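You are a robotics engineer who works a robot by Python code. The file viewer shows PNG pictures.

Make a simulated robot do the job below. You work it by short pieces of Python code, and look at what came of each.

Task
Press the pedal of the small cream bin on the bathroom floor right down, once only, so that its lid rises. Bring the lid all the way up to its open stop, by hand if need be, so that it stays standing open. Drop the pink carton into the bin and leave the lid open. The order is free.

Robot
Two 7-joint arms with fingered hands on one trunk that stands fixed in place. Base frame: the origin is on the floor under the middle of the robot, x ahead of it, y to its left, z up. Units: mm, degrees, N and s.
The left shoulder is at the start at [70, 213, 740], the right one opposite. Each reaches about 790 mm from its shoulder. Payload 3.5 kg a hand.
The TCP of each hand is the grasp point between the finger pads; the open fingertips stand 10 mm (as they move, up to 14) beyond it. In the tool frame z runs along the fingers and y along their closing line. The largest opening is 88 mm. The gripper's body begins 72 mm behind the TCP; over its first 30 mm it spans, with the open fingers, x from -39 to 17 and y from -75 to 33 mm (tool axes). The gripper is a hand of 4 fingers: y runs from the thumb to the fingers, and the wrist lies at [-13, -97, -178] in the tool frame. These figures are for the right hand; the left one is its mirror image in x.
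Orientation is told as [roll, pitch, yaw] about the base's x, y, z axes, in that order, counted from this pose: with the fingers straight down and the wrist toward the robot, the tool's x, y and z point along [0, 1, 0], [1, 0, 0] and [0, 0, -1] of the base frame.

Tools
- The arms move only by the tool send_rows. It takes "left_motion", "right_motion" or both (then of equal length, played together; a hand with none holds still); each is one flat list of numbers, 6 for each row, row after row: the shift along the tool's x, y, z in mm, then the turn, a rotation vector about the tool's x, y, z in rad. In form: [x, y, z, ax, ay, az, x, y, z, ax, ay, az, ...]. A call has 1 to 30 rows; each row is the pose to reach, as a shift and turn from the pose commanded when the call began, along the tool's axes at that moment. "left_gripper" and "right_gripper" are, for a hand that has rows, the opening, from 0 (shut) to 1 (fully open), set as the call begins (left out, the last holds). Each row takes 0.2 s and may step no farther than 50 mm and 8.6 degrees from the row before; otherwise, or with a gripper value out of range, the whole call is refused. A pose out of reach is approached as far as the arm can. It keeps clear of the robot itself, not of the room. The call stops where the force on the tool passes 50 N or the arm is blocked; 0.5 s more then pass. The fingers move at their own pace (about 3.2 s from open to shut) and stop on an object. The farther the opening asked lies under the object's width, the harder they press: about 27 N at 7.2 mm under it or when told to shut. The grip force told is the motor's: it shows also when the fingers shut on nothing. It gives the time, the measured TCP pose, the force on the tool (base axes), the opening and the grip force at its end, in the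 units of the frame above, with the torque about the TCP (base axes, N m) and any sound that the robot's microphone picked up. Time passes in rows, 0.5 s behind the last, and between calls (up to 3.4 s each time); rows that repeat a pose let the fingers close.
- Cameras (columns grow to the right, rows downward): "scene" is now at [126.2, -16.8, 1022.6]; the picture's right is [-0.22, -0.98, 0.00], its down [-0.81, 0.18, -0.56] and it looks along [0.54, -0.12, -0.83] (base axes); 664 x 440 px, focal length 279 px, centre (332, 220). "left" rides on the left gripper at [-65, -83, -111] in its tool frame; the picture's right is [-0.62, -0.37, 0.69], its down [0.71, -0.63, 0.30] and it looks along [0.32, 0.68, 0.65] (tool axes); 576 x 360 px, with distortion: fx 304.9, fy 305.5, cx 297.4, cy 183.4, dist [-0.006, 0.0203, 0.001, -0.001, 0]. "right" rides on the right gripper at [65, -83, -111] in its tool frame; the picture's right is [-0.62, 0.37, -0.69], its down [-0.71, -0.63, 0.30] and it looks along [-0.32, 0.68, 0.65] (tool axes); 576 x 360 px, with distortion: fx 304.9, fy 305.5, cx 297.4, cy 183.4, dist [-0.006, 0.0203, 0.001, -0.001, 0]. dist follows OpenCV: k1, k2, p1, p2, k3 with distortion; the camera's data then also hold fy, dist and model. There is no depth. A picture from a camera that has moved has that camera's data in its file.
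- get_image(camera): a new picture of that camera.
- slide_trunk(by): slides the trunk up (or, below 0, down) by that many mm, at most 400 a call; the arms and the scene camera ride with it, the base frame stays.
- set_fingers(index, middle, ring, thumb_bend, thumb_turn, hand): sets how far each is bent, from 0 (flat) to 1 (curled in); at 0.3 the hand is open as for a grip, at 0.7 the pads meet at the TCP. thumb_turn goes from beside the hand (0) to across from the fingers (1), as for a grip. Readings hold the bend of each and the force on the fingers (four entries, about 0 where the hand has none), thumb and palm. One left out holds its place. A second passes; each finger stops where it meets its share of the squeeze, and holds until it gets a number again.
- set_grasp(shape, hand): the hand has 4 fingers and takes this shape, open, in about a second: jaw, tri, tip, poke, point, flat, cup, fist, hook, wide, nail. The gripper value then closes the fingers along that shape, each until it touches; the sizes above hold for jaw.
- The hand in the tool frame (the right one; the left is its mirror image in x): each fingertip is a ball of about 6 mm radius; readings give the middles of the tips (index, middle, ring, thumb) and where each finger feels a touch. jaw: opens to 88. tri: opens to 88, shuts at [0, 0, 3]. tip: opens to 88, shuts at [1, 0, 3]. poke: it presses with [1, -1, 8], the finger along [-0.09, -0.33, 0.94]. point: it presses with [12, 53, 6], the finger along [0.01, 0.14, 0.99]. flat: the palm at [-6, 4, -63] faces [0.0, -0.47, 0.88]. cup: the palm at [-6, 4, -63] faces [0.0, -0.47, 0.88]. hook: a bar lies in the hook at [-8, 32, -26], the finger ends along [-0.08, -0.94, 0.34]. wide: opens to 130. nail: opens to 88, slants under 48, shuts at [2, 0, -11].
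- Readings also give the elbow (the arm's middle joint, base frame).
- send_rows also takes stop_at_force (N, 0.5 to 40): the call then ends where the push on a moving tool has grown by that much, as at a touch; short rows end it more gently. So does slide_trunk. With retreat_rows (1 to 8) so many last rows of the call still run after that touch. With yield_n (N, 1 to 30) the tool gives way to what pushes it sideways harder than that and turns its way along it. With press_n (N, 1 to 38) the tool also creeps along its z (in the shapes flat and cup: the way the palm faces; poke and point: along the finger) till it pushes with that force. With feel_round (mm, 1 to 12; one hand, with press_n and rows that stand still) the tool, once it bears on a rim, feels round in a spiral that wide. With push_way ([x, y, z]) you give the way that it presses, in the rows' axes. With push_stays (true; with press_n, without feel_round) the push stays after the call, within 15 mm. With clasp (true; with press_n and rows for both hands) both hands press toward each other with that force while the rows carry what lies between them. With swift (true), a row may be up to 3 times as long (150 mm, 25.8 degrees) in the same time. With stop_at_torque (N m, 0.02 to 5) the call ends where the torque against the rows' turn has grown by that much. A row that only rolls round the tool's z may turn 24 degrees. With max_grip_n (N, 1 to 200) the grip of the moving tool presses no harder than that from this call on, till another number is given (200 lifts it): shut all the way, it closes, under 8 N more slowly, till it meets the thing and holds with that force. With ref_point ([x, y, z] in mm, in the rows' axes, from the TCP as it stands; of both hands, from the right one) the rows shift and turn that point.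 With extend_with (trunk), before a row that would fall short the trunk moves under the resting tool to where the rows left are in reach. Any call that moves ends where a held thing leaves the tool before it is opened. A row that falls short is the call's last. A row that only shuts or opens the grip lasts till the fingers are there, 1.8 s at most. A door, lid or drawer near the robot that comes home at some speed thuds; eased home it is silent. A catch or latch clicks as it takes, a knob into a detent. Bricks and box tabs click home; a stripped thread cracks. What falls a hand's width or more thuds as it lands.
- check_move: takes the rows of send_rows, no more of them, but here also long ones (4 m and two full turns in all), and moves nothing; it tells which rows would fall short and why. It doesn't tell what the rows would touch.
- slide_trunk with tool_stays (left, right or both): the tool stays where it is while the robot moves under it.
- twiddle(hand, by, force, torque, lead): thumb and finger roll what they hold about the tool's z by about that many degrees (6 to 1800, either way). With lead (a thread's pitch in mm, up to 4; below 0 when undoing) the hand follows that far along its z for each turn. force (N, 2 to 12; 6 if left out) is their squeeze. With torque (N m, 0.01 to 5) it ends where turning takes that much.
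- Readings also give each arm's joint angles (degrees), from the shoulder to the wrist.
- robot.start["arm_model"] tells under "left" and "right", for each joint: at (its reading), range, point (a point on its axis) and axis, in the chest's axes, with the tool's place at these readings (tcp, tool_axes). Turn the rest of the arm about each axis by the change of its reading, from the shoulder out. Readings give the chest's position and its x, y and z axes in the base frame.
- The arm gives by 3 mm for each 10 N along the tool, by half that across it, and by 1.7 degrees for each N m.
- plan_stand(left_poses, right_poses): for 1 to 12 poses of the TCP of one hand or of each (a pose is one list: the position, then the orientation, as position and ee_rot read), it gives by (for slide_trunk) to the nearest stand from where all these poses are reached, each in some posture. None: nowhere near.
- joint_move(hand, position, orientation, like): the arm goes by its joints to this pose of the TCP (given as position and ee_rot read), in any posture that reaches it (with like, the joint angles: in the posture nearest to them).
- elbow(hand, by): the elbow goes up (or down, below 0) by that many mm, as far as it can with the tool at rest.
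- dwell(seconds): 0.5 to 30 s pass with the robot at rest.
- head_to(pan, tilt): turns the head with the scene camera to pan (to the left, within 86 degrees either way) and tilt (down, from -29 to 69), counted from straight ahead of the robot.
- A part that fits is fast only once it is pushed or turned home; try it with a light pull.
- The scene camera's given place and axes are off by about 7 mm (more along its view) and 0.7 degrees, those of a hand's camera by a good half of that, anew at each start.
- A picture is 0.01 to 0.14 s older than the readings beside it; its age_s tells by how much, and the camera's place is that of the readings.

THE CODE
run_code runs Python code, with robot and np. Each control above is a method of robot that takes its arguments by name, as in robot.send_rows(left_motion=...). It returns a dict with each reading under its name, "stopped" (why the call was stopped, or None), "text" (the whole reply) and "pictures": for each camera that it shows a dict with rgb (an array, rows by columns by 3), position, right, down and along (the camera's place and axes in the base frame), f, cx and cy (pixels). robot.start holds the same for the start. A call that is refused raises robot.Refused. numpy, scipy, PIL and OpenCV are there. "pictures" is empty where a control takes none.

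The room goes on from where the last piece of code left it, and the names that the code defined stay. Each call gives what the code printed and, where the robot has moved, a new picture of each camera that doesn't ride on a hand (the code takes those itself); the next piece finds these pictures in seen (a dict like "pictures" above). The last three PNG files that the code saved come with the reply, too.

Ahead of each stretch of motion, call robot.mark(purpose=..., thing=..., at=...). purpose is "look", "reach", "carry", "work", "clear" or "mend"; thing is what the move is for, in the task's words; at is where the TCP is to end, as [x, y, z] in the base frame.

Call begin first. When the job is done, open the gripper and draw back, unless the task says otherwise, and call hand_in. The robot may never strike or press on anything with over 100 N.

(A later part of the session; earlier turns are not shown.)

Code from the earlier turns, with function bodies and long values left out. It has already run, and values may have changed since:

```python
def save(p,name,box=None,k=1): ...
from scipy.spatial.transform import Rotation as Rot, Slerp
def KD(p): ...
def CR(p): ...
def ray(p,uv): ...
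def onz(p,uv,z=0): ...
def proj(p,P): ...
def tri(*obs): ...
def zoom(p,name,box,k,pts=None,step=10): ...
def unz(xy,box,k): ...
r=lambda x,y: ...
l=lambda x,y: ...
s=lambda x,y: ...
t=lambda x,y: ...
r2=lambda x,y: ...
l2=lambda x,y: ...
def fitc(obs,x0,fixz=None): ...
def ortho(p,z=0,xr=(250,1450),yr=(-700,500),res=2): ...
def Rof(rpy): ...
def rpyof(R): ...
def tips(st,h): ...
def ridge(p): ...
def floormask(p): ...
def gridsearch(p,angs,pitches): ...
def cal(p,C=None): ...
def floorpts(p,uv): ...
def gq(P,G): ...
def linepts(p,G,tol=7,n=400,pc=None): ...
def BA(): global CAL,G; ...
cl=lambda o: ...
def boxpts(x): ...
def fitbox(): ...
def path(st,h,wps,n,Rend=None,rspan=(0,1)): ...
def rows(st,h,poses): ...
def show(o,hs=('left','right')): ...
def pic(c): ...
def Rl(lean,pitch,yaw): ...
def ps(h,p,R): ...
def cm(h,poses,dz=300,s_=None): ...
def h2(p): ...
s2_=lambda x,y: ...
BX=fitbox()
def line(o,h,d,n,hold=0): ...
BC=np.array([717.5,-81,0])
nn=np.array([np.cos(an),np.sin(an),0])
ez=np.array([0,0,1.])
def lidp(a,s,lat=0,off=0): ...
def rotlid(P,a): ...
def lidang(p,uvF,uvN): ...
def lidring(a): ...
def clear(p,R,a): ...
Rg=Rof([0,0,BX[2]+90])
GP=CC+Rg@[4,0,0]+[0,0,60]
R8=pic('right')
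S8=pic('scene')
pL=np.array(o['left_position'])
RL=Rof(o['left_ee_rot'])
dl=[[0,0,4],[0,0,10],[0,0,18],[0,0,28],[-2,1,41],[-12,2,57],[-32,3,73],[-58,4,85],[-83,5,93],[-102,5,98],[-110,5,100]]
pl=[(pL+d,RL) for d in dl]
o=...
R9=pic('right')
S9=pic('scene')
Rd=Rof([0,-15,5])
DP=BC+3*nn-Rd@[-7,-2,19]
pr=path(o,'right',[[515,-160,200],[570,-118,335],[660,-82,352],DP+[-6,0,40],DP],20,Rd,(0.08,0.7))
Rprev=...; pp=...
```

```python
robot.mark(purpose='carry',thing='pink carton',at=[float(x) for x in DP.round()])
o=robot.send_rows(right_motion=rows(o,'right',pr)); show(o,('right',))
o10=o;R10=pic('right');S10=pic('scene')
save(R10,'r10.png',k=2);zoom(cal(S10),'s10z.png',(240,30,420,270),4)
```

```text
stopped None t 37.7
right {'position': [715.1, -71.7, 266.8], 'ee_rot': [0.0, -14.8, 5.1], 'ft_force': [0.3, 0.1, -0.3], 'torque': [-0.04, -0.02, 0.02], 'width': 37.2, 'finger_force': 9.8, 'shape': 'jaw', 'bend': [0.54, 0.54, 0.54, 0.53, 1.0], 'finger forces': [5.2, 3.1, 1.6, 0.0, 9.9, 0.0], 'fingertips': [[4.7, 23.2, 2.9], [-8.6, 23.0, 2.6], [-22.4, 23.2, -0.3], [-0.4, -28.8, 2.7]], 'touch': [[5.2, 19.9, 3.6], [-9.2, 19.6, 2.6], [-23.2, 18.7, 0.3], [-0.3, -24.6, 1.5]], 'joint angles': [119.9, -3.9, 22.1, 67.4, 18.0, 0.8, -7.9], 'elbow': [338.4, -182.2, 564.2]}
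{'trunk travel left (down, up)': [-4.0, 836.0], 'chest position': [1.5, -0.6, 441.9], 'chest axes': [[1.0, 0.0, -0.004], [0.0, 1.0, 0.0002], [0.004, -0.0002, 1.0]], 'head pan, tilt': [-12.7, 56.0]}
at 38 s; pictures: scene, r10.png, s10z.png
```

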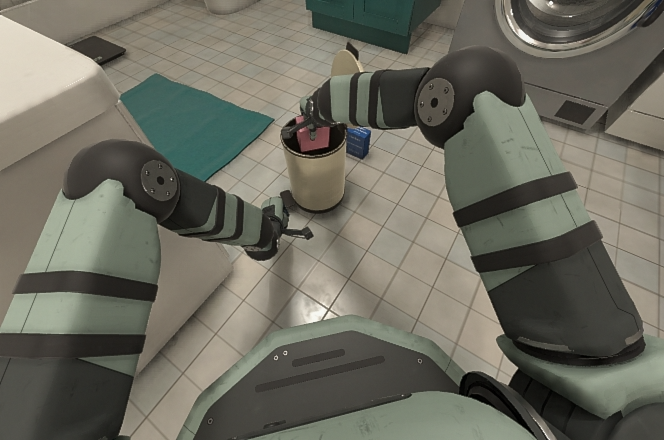

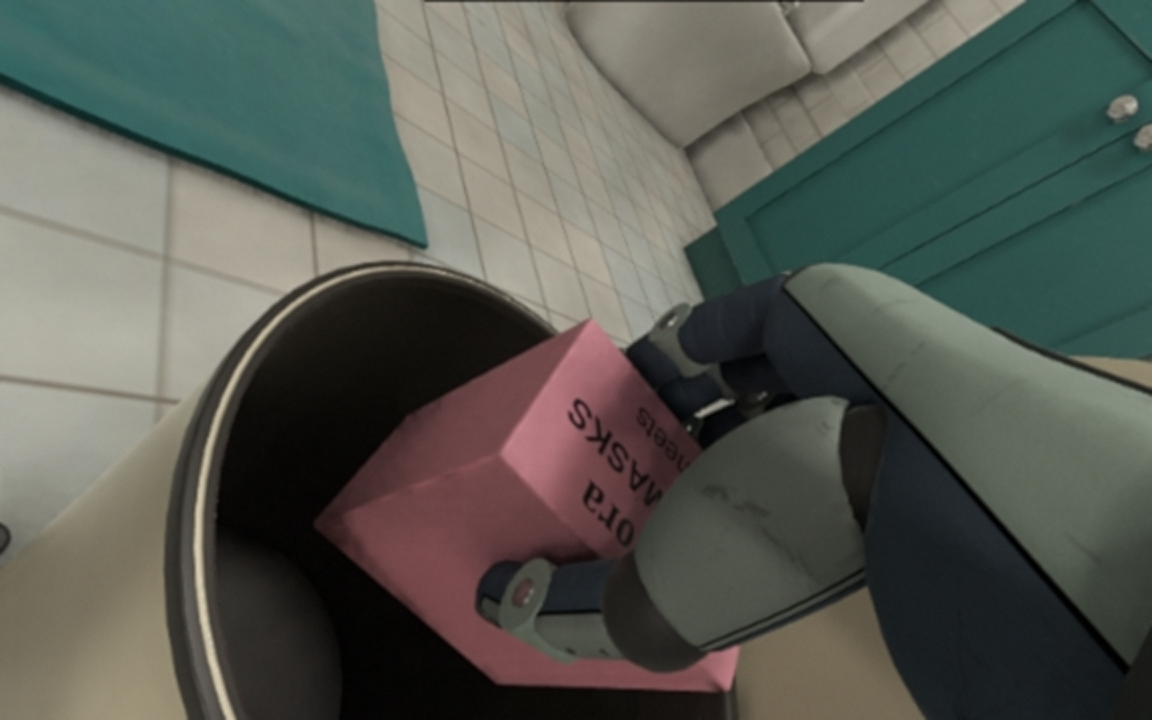

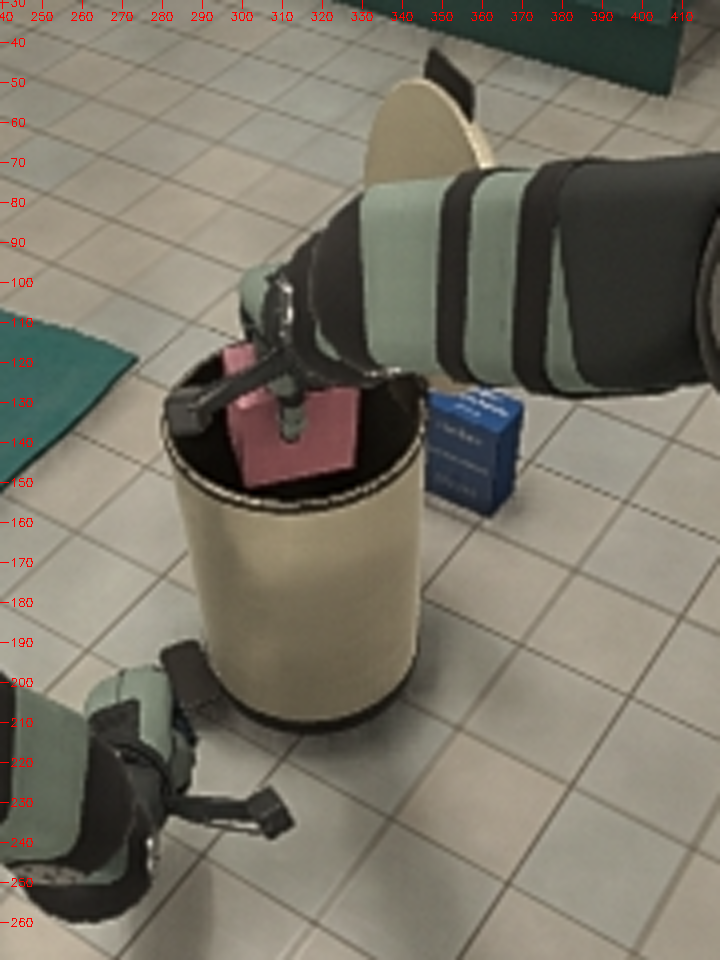

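```python
robot.mark(purpose='clear',thing='pink carton',at=[float(x) for x in DP.round()])
o=robot.send_rows(right_motion=[0.]*6,right_gripper=0.85); show(o,('right',))
R11=pic('right');im=(255*(np.asarray(R11['rgb'])/255.)**0.6);save(im,'r11.png',k=2)
```

```text
stopped None t 39.3
right {'position': [715.0, -71.5, 267.2], 'ee_rot': [-0.1, -14.8, 5.1], 'ft_force': [-0.2, 0.6, -0.4], 'mean force': [0.0, 0.08, -0.46], 'torque': [0.01, 0.0, -0.01], 'width': 76.1, 'finger_force': 0.1, 'shape': 'jaw', 'bend': [0.36, 0.36, 0.36, 0.36, 0.98], 'finger forces': [0.0, 0.0, 0.0, 0.0, 0.1, 0.0], 'fingertips': [[4.8, 42.9, 3.3], [-8.4, 42.7, 3.4], [-23.4, 43.6, 1.0], [-0.2, -44.0, 3.7]], 'joint angles': [119.9, -4.0, 22.1, 67.4, 18.0, 0.8, -7.9], 'elbow': [338.4, -182.2, 564.2]}
{'trunk travel left (down, up)': [-4.0, 836.0], 'chest position': [1.5, -0.6, 441.9], 'chest axes': [[1.0, 0.0, -0.004], [0.0, 1.0, 0.0002], [0.004, -0.0002, 1.0]], 'head pan, tilt': [-12.7, 56.0], 'heard': 'thud'}
at 39 s; pictures: scene, r11.png
```

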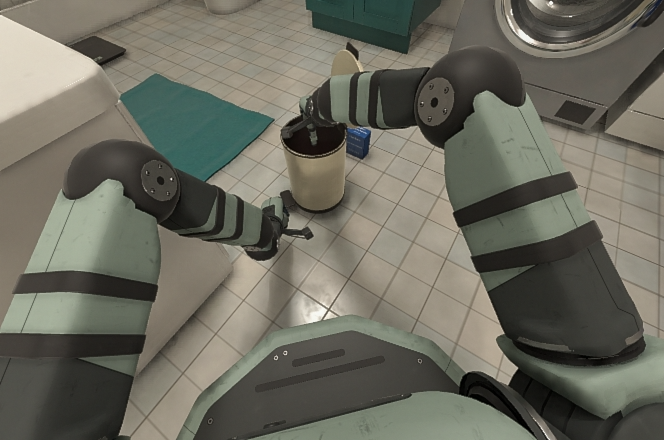

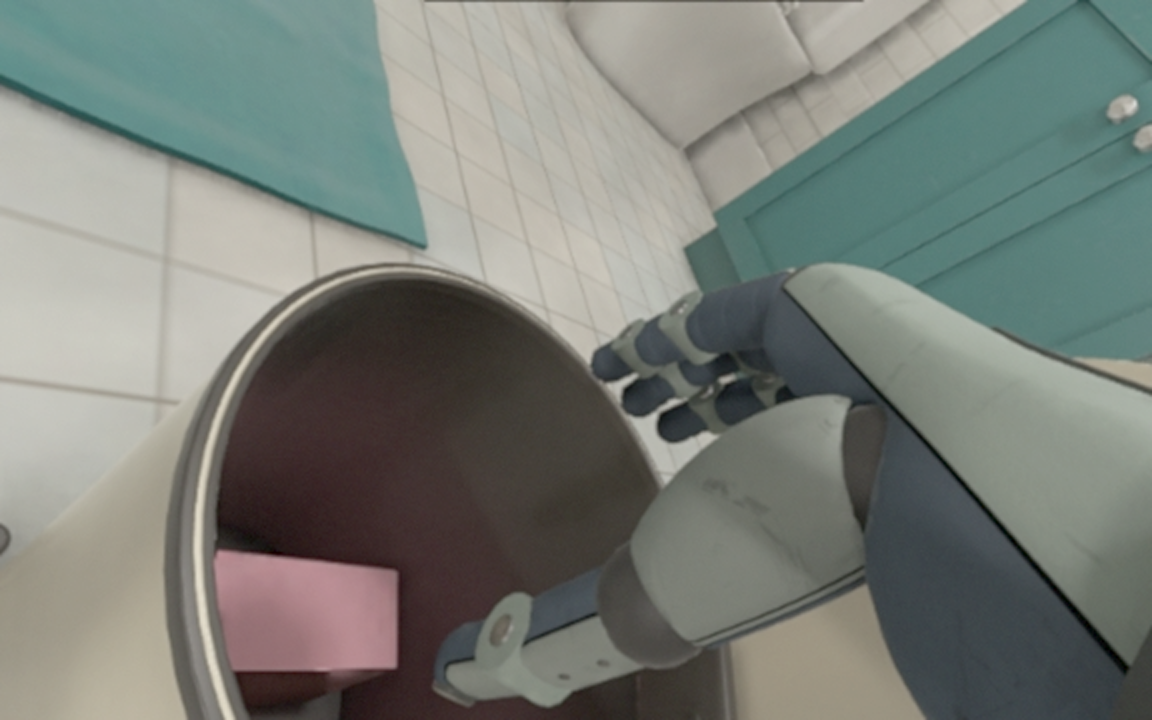

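```python
robot.mark(purpose='clear',thing='small cream bin',at=[480,-190,360])
HP=np.array([[-23,50,0],[5,49,2],[-28,50,-35],[-33,27,-70],[14,27,-70],[-33,-30,-100],[0,-50,5],[0,-50,-50],[65,-83,-111],[-13,-97,-178]],float)
pr=path(o,'right',[[675,-72,318],[570,-110,352],[480,-190,360]],12)
pl=path(o,'left',[[500,15,170]],12)
cs=[clear(p,R,95) for p,R in pr];print(cs)
ck=robot.check_move(left_motion=rows(o,'left',pl),right_motion=rows(o,'right',pr))['text'];print(ck)
if min(c[0] for c in cs)>40 and min(c[2] for c in cs)>35 and 'every row is in reach' in ck:
    o=robot.send_rows(left_motion=rows(o,'left',pl),right_motion=rows(o,'right',pr),right_gripper=1); show(o)
    if o['stopped'] is None: o=robot.set_grasp(shape='jaw',hand='left'); show(o,('left',))
S12=pic('scene');zoom(cal(S12),'s12z.png',(240,30,420,270),4,pts=lidring(95)+[BC+86*np.array([np.cos(x),np.sin(x),0])+245*ez for x in np.linspace(0,6.28,30)])
```

```text
[(72, 2, 32, 6), (76, 2, 33, 6), (82, 2, 46, 6), (86, 2, 66, 6), (87, 2, 89, 6), (84, 0, 112, 1), (81, 0, 117, 1), (87, 0, 128, 1), (99, 0, 143, 1), (113, 0, 158, 1), (126, 0, 170, 1), (133, 0, 178, 1)]
every row is in reach
left fingertips at the last pose, as now bent (base frame): [[501.0, 12.0, 168.0], [485.0, 31.0, 203.0], [480.0, 46.0, 205.0], [486.0, 18.0, 202.0]]
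right fingertips at the last pose, as now bent (base frame): [[521.0, -181.0, 367.0], [522.0, -195.0, 367.0], [524.0, -209.0, 370.0], [438.0, -193.0, 345.0]]
at 39 s; pictures: scene, s12z.png
```

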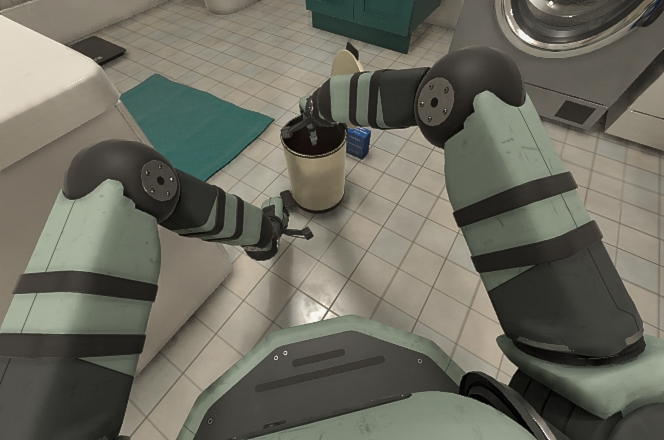

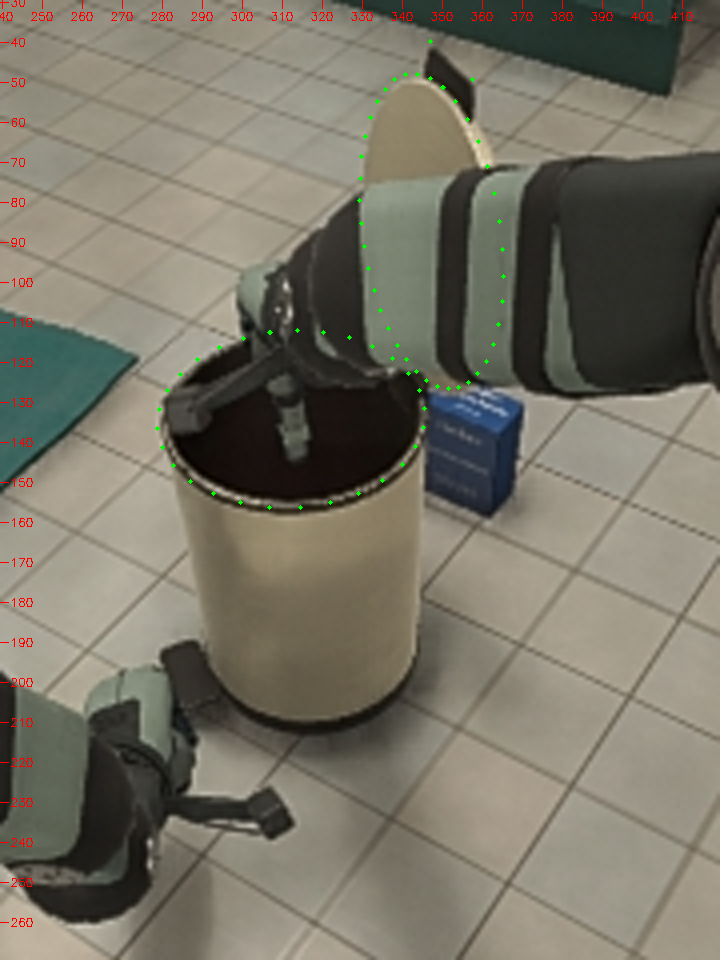

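```python
robot.mark(purpose='clear',thing='small cream bin',at=[480,-190,360])
o=robot.send_rows(left_motion=rows(o,'left',pl),right_motion=rows(o,'right',pr),right_gripper=1); show(o)
if o['stopped'] is None: o=robot.set_grasp(shape='jaw',hand='left'); show(o,('left',))
S12=pic('scene');zoom(cal(S12),'s12z.png',(240,30,420,270),4,pts=lidring(95)+[BC+86*np.array([np.cos(x),np.sin(x),0])+245*ez for x in np.linspace(0,6.28,30)])
R12=pic('right');save(R12,'r12.png',k=2)
```

```text
stopped None t 42.2
left {'position': [500.4, 15.1, 169.8], 'ee_rot': [-15.8, -18.1, 5.0], 'ft_force': [-0.2, -0.8, 0.6], 'torque': [0.0, 0.0, 0.01], 'width': 0.1, 'finger_force': 0.1, 'shape': 'poke', 'bend': [0.71, 0.93, 0.95, 1.0, 1.0], 'finger forces': [0.0, 0.0, 0.1, 0.1, 0.0, 0.1], 'fingertips': [[-2.2, 0.2, 3.8], [6.9, -3.0, -39.0], [20.5, -5.9, -45.9], [-5.2, -2.3, -34.2]], 'joint angles': [120.3, -8.9, 34.7, 117.9, 43.5, 50.2, 39.6], 'elbow': [330.2, 151.4, 563.5]}
right {'position': [479.6, -191.7, 358.5], 'ee_rot': [0.0, -14.8, 5.1], 'ft_force': [-0.3, 0.5, -0.8], 'torque': [-0.01, -0.06, -0.01], 'width': 83.1, 'finger_force': 0.0, 'shape': 'jaw', 'bend': [0.3, 0.3, 0.29, 0.34, 0.97], 'finger forces': [0.1, 0.0, 0.1, 0.1, 0.1, 0.0], 'fingertips': [[4.9, 49.0, 1.9], [-10.5, 50.2, 3.0], [-23.2, 51.0, 0.6], [-0.2, -50.0, 0.9]], 'joint angles': [168.0, 23.6, 16.7, 134.9, 22.3, 16.1, -10.2], 'elbow': [154.5, -322.3, 702.1]}
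{'trunk travel left (down, up)': [-4.0, 836.0], 'chest position': [1.3, -0.2, 440.3], 'chest axes': [[1.0, 0.0, -0.0027], [0.0, 1.0, 0.0009], [0.0027, -0.0009, 1.0]], 'head pan, tilt': [-12.7, 56.0]}
stopped None t 43.1
left {'position': [500.6, 14.9, 170.2], 'ee_rot': [-15.8, -18.1, 5.0], 'ft_force': [-0.1, -0.5, -0.2], 'torque': [-0.03, 0.0, -0.04], 'width': 76.8, 'finger_force': 0.1, 'shape': 'jaw', 'bend': [0.32, 0.36, 0.37, 0.38, 0.99], 'finger forces': [0.1, 0.1, 0.0, 0.0, 0.0, 0.0], 'fingertips': [[-3.7, 45.9, 3.5], [9.2, 43.1, 3.5], [22.9, 42.6, 0.9], [0.2, -47.5, 1.7]], 'joint angles': [120.4, -8.9, 34.7, 117.9, 43.5, 50.1, 39.5], 'elbow': [332.1, 150.1, 564.1]}
{'trunk travel left (down, up)': [-4.0, 836.0], 'chest position': [1.3, -0.2, 440.3], 'chest axes': [[1.0, 0.0, -0.0027], [0.0, 1.0, 0.0009], [0.0027, -0.0009, 1.0]], 'head pan, tilt': [-12.7, 56.0]}
at 43 s; pictures: scene, s12z.png, r12.png
```

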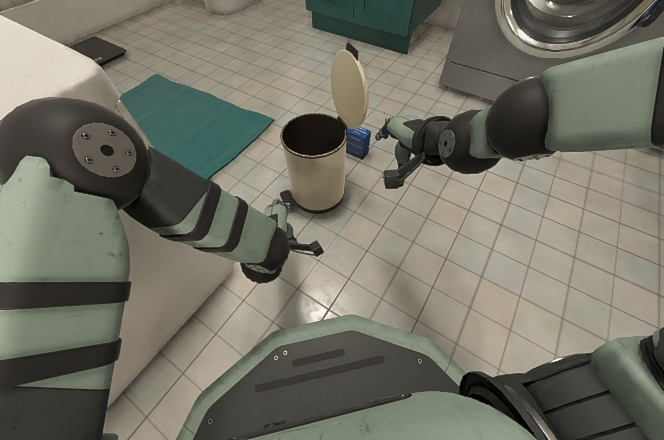

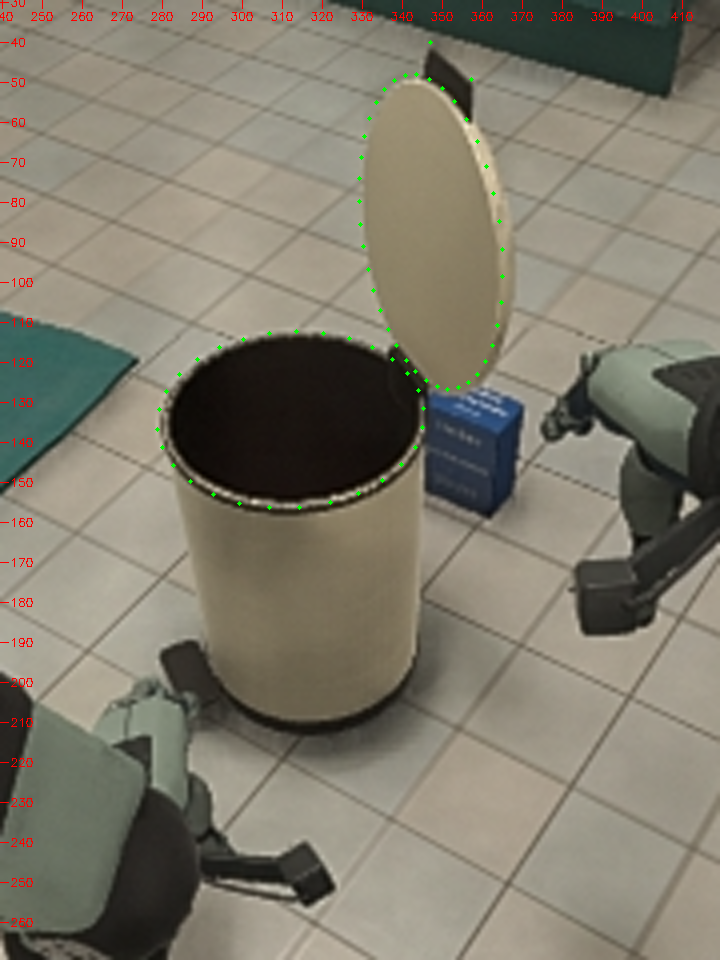

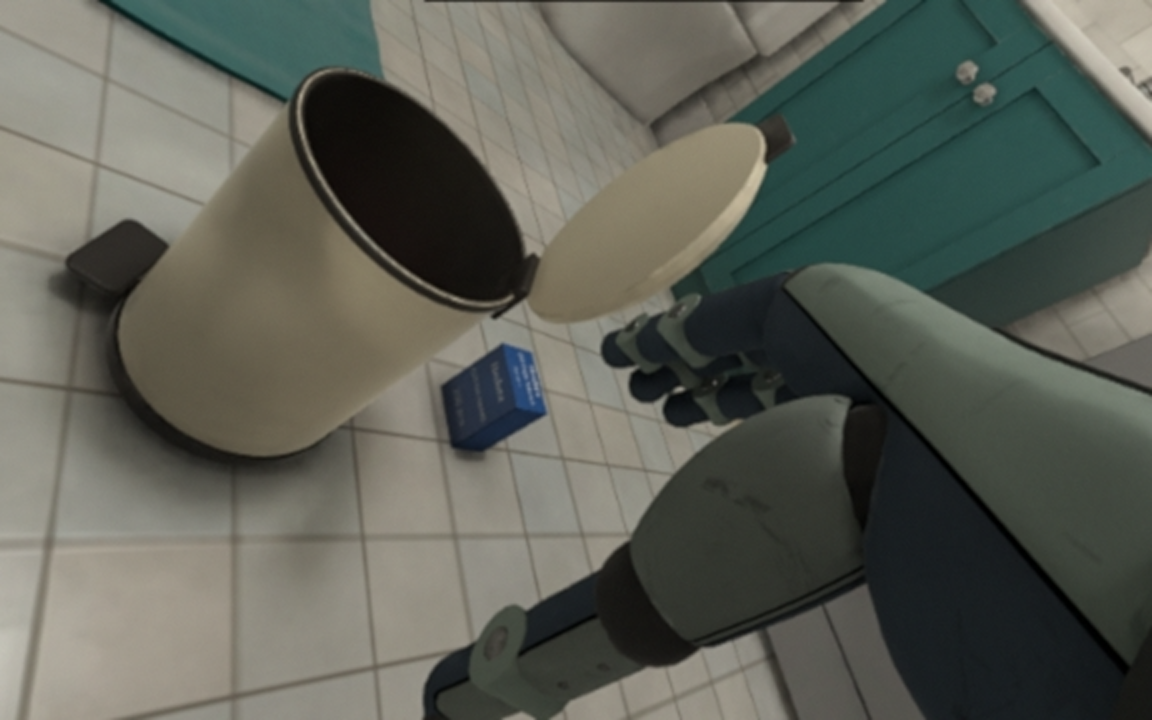

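Request:
hand_in()

```text
Handed in.
```

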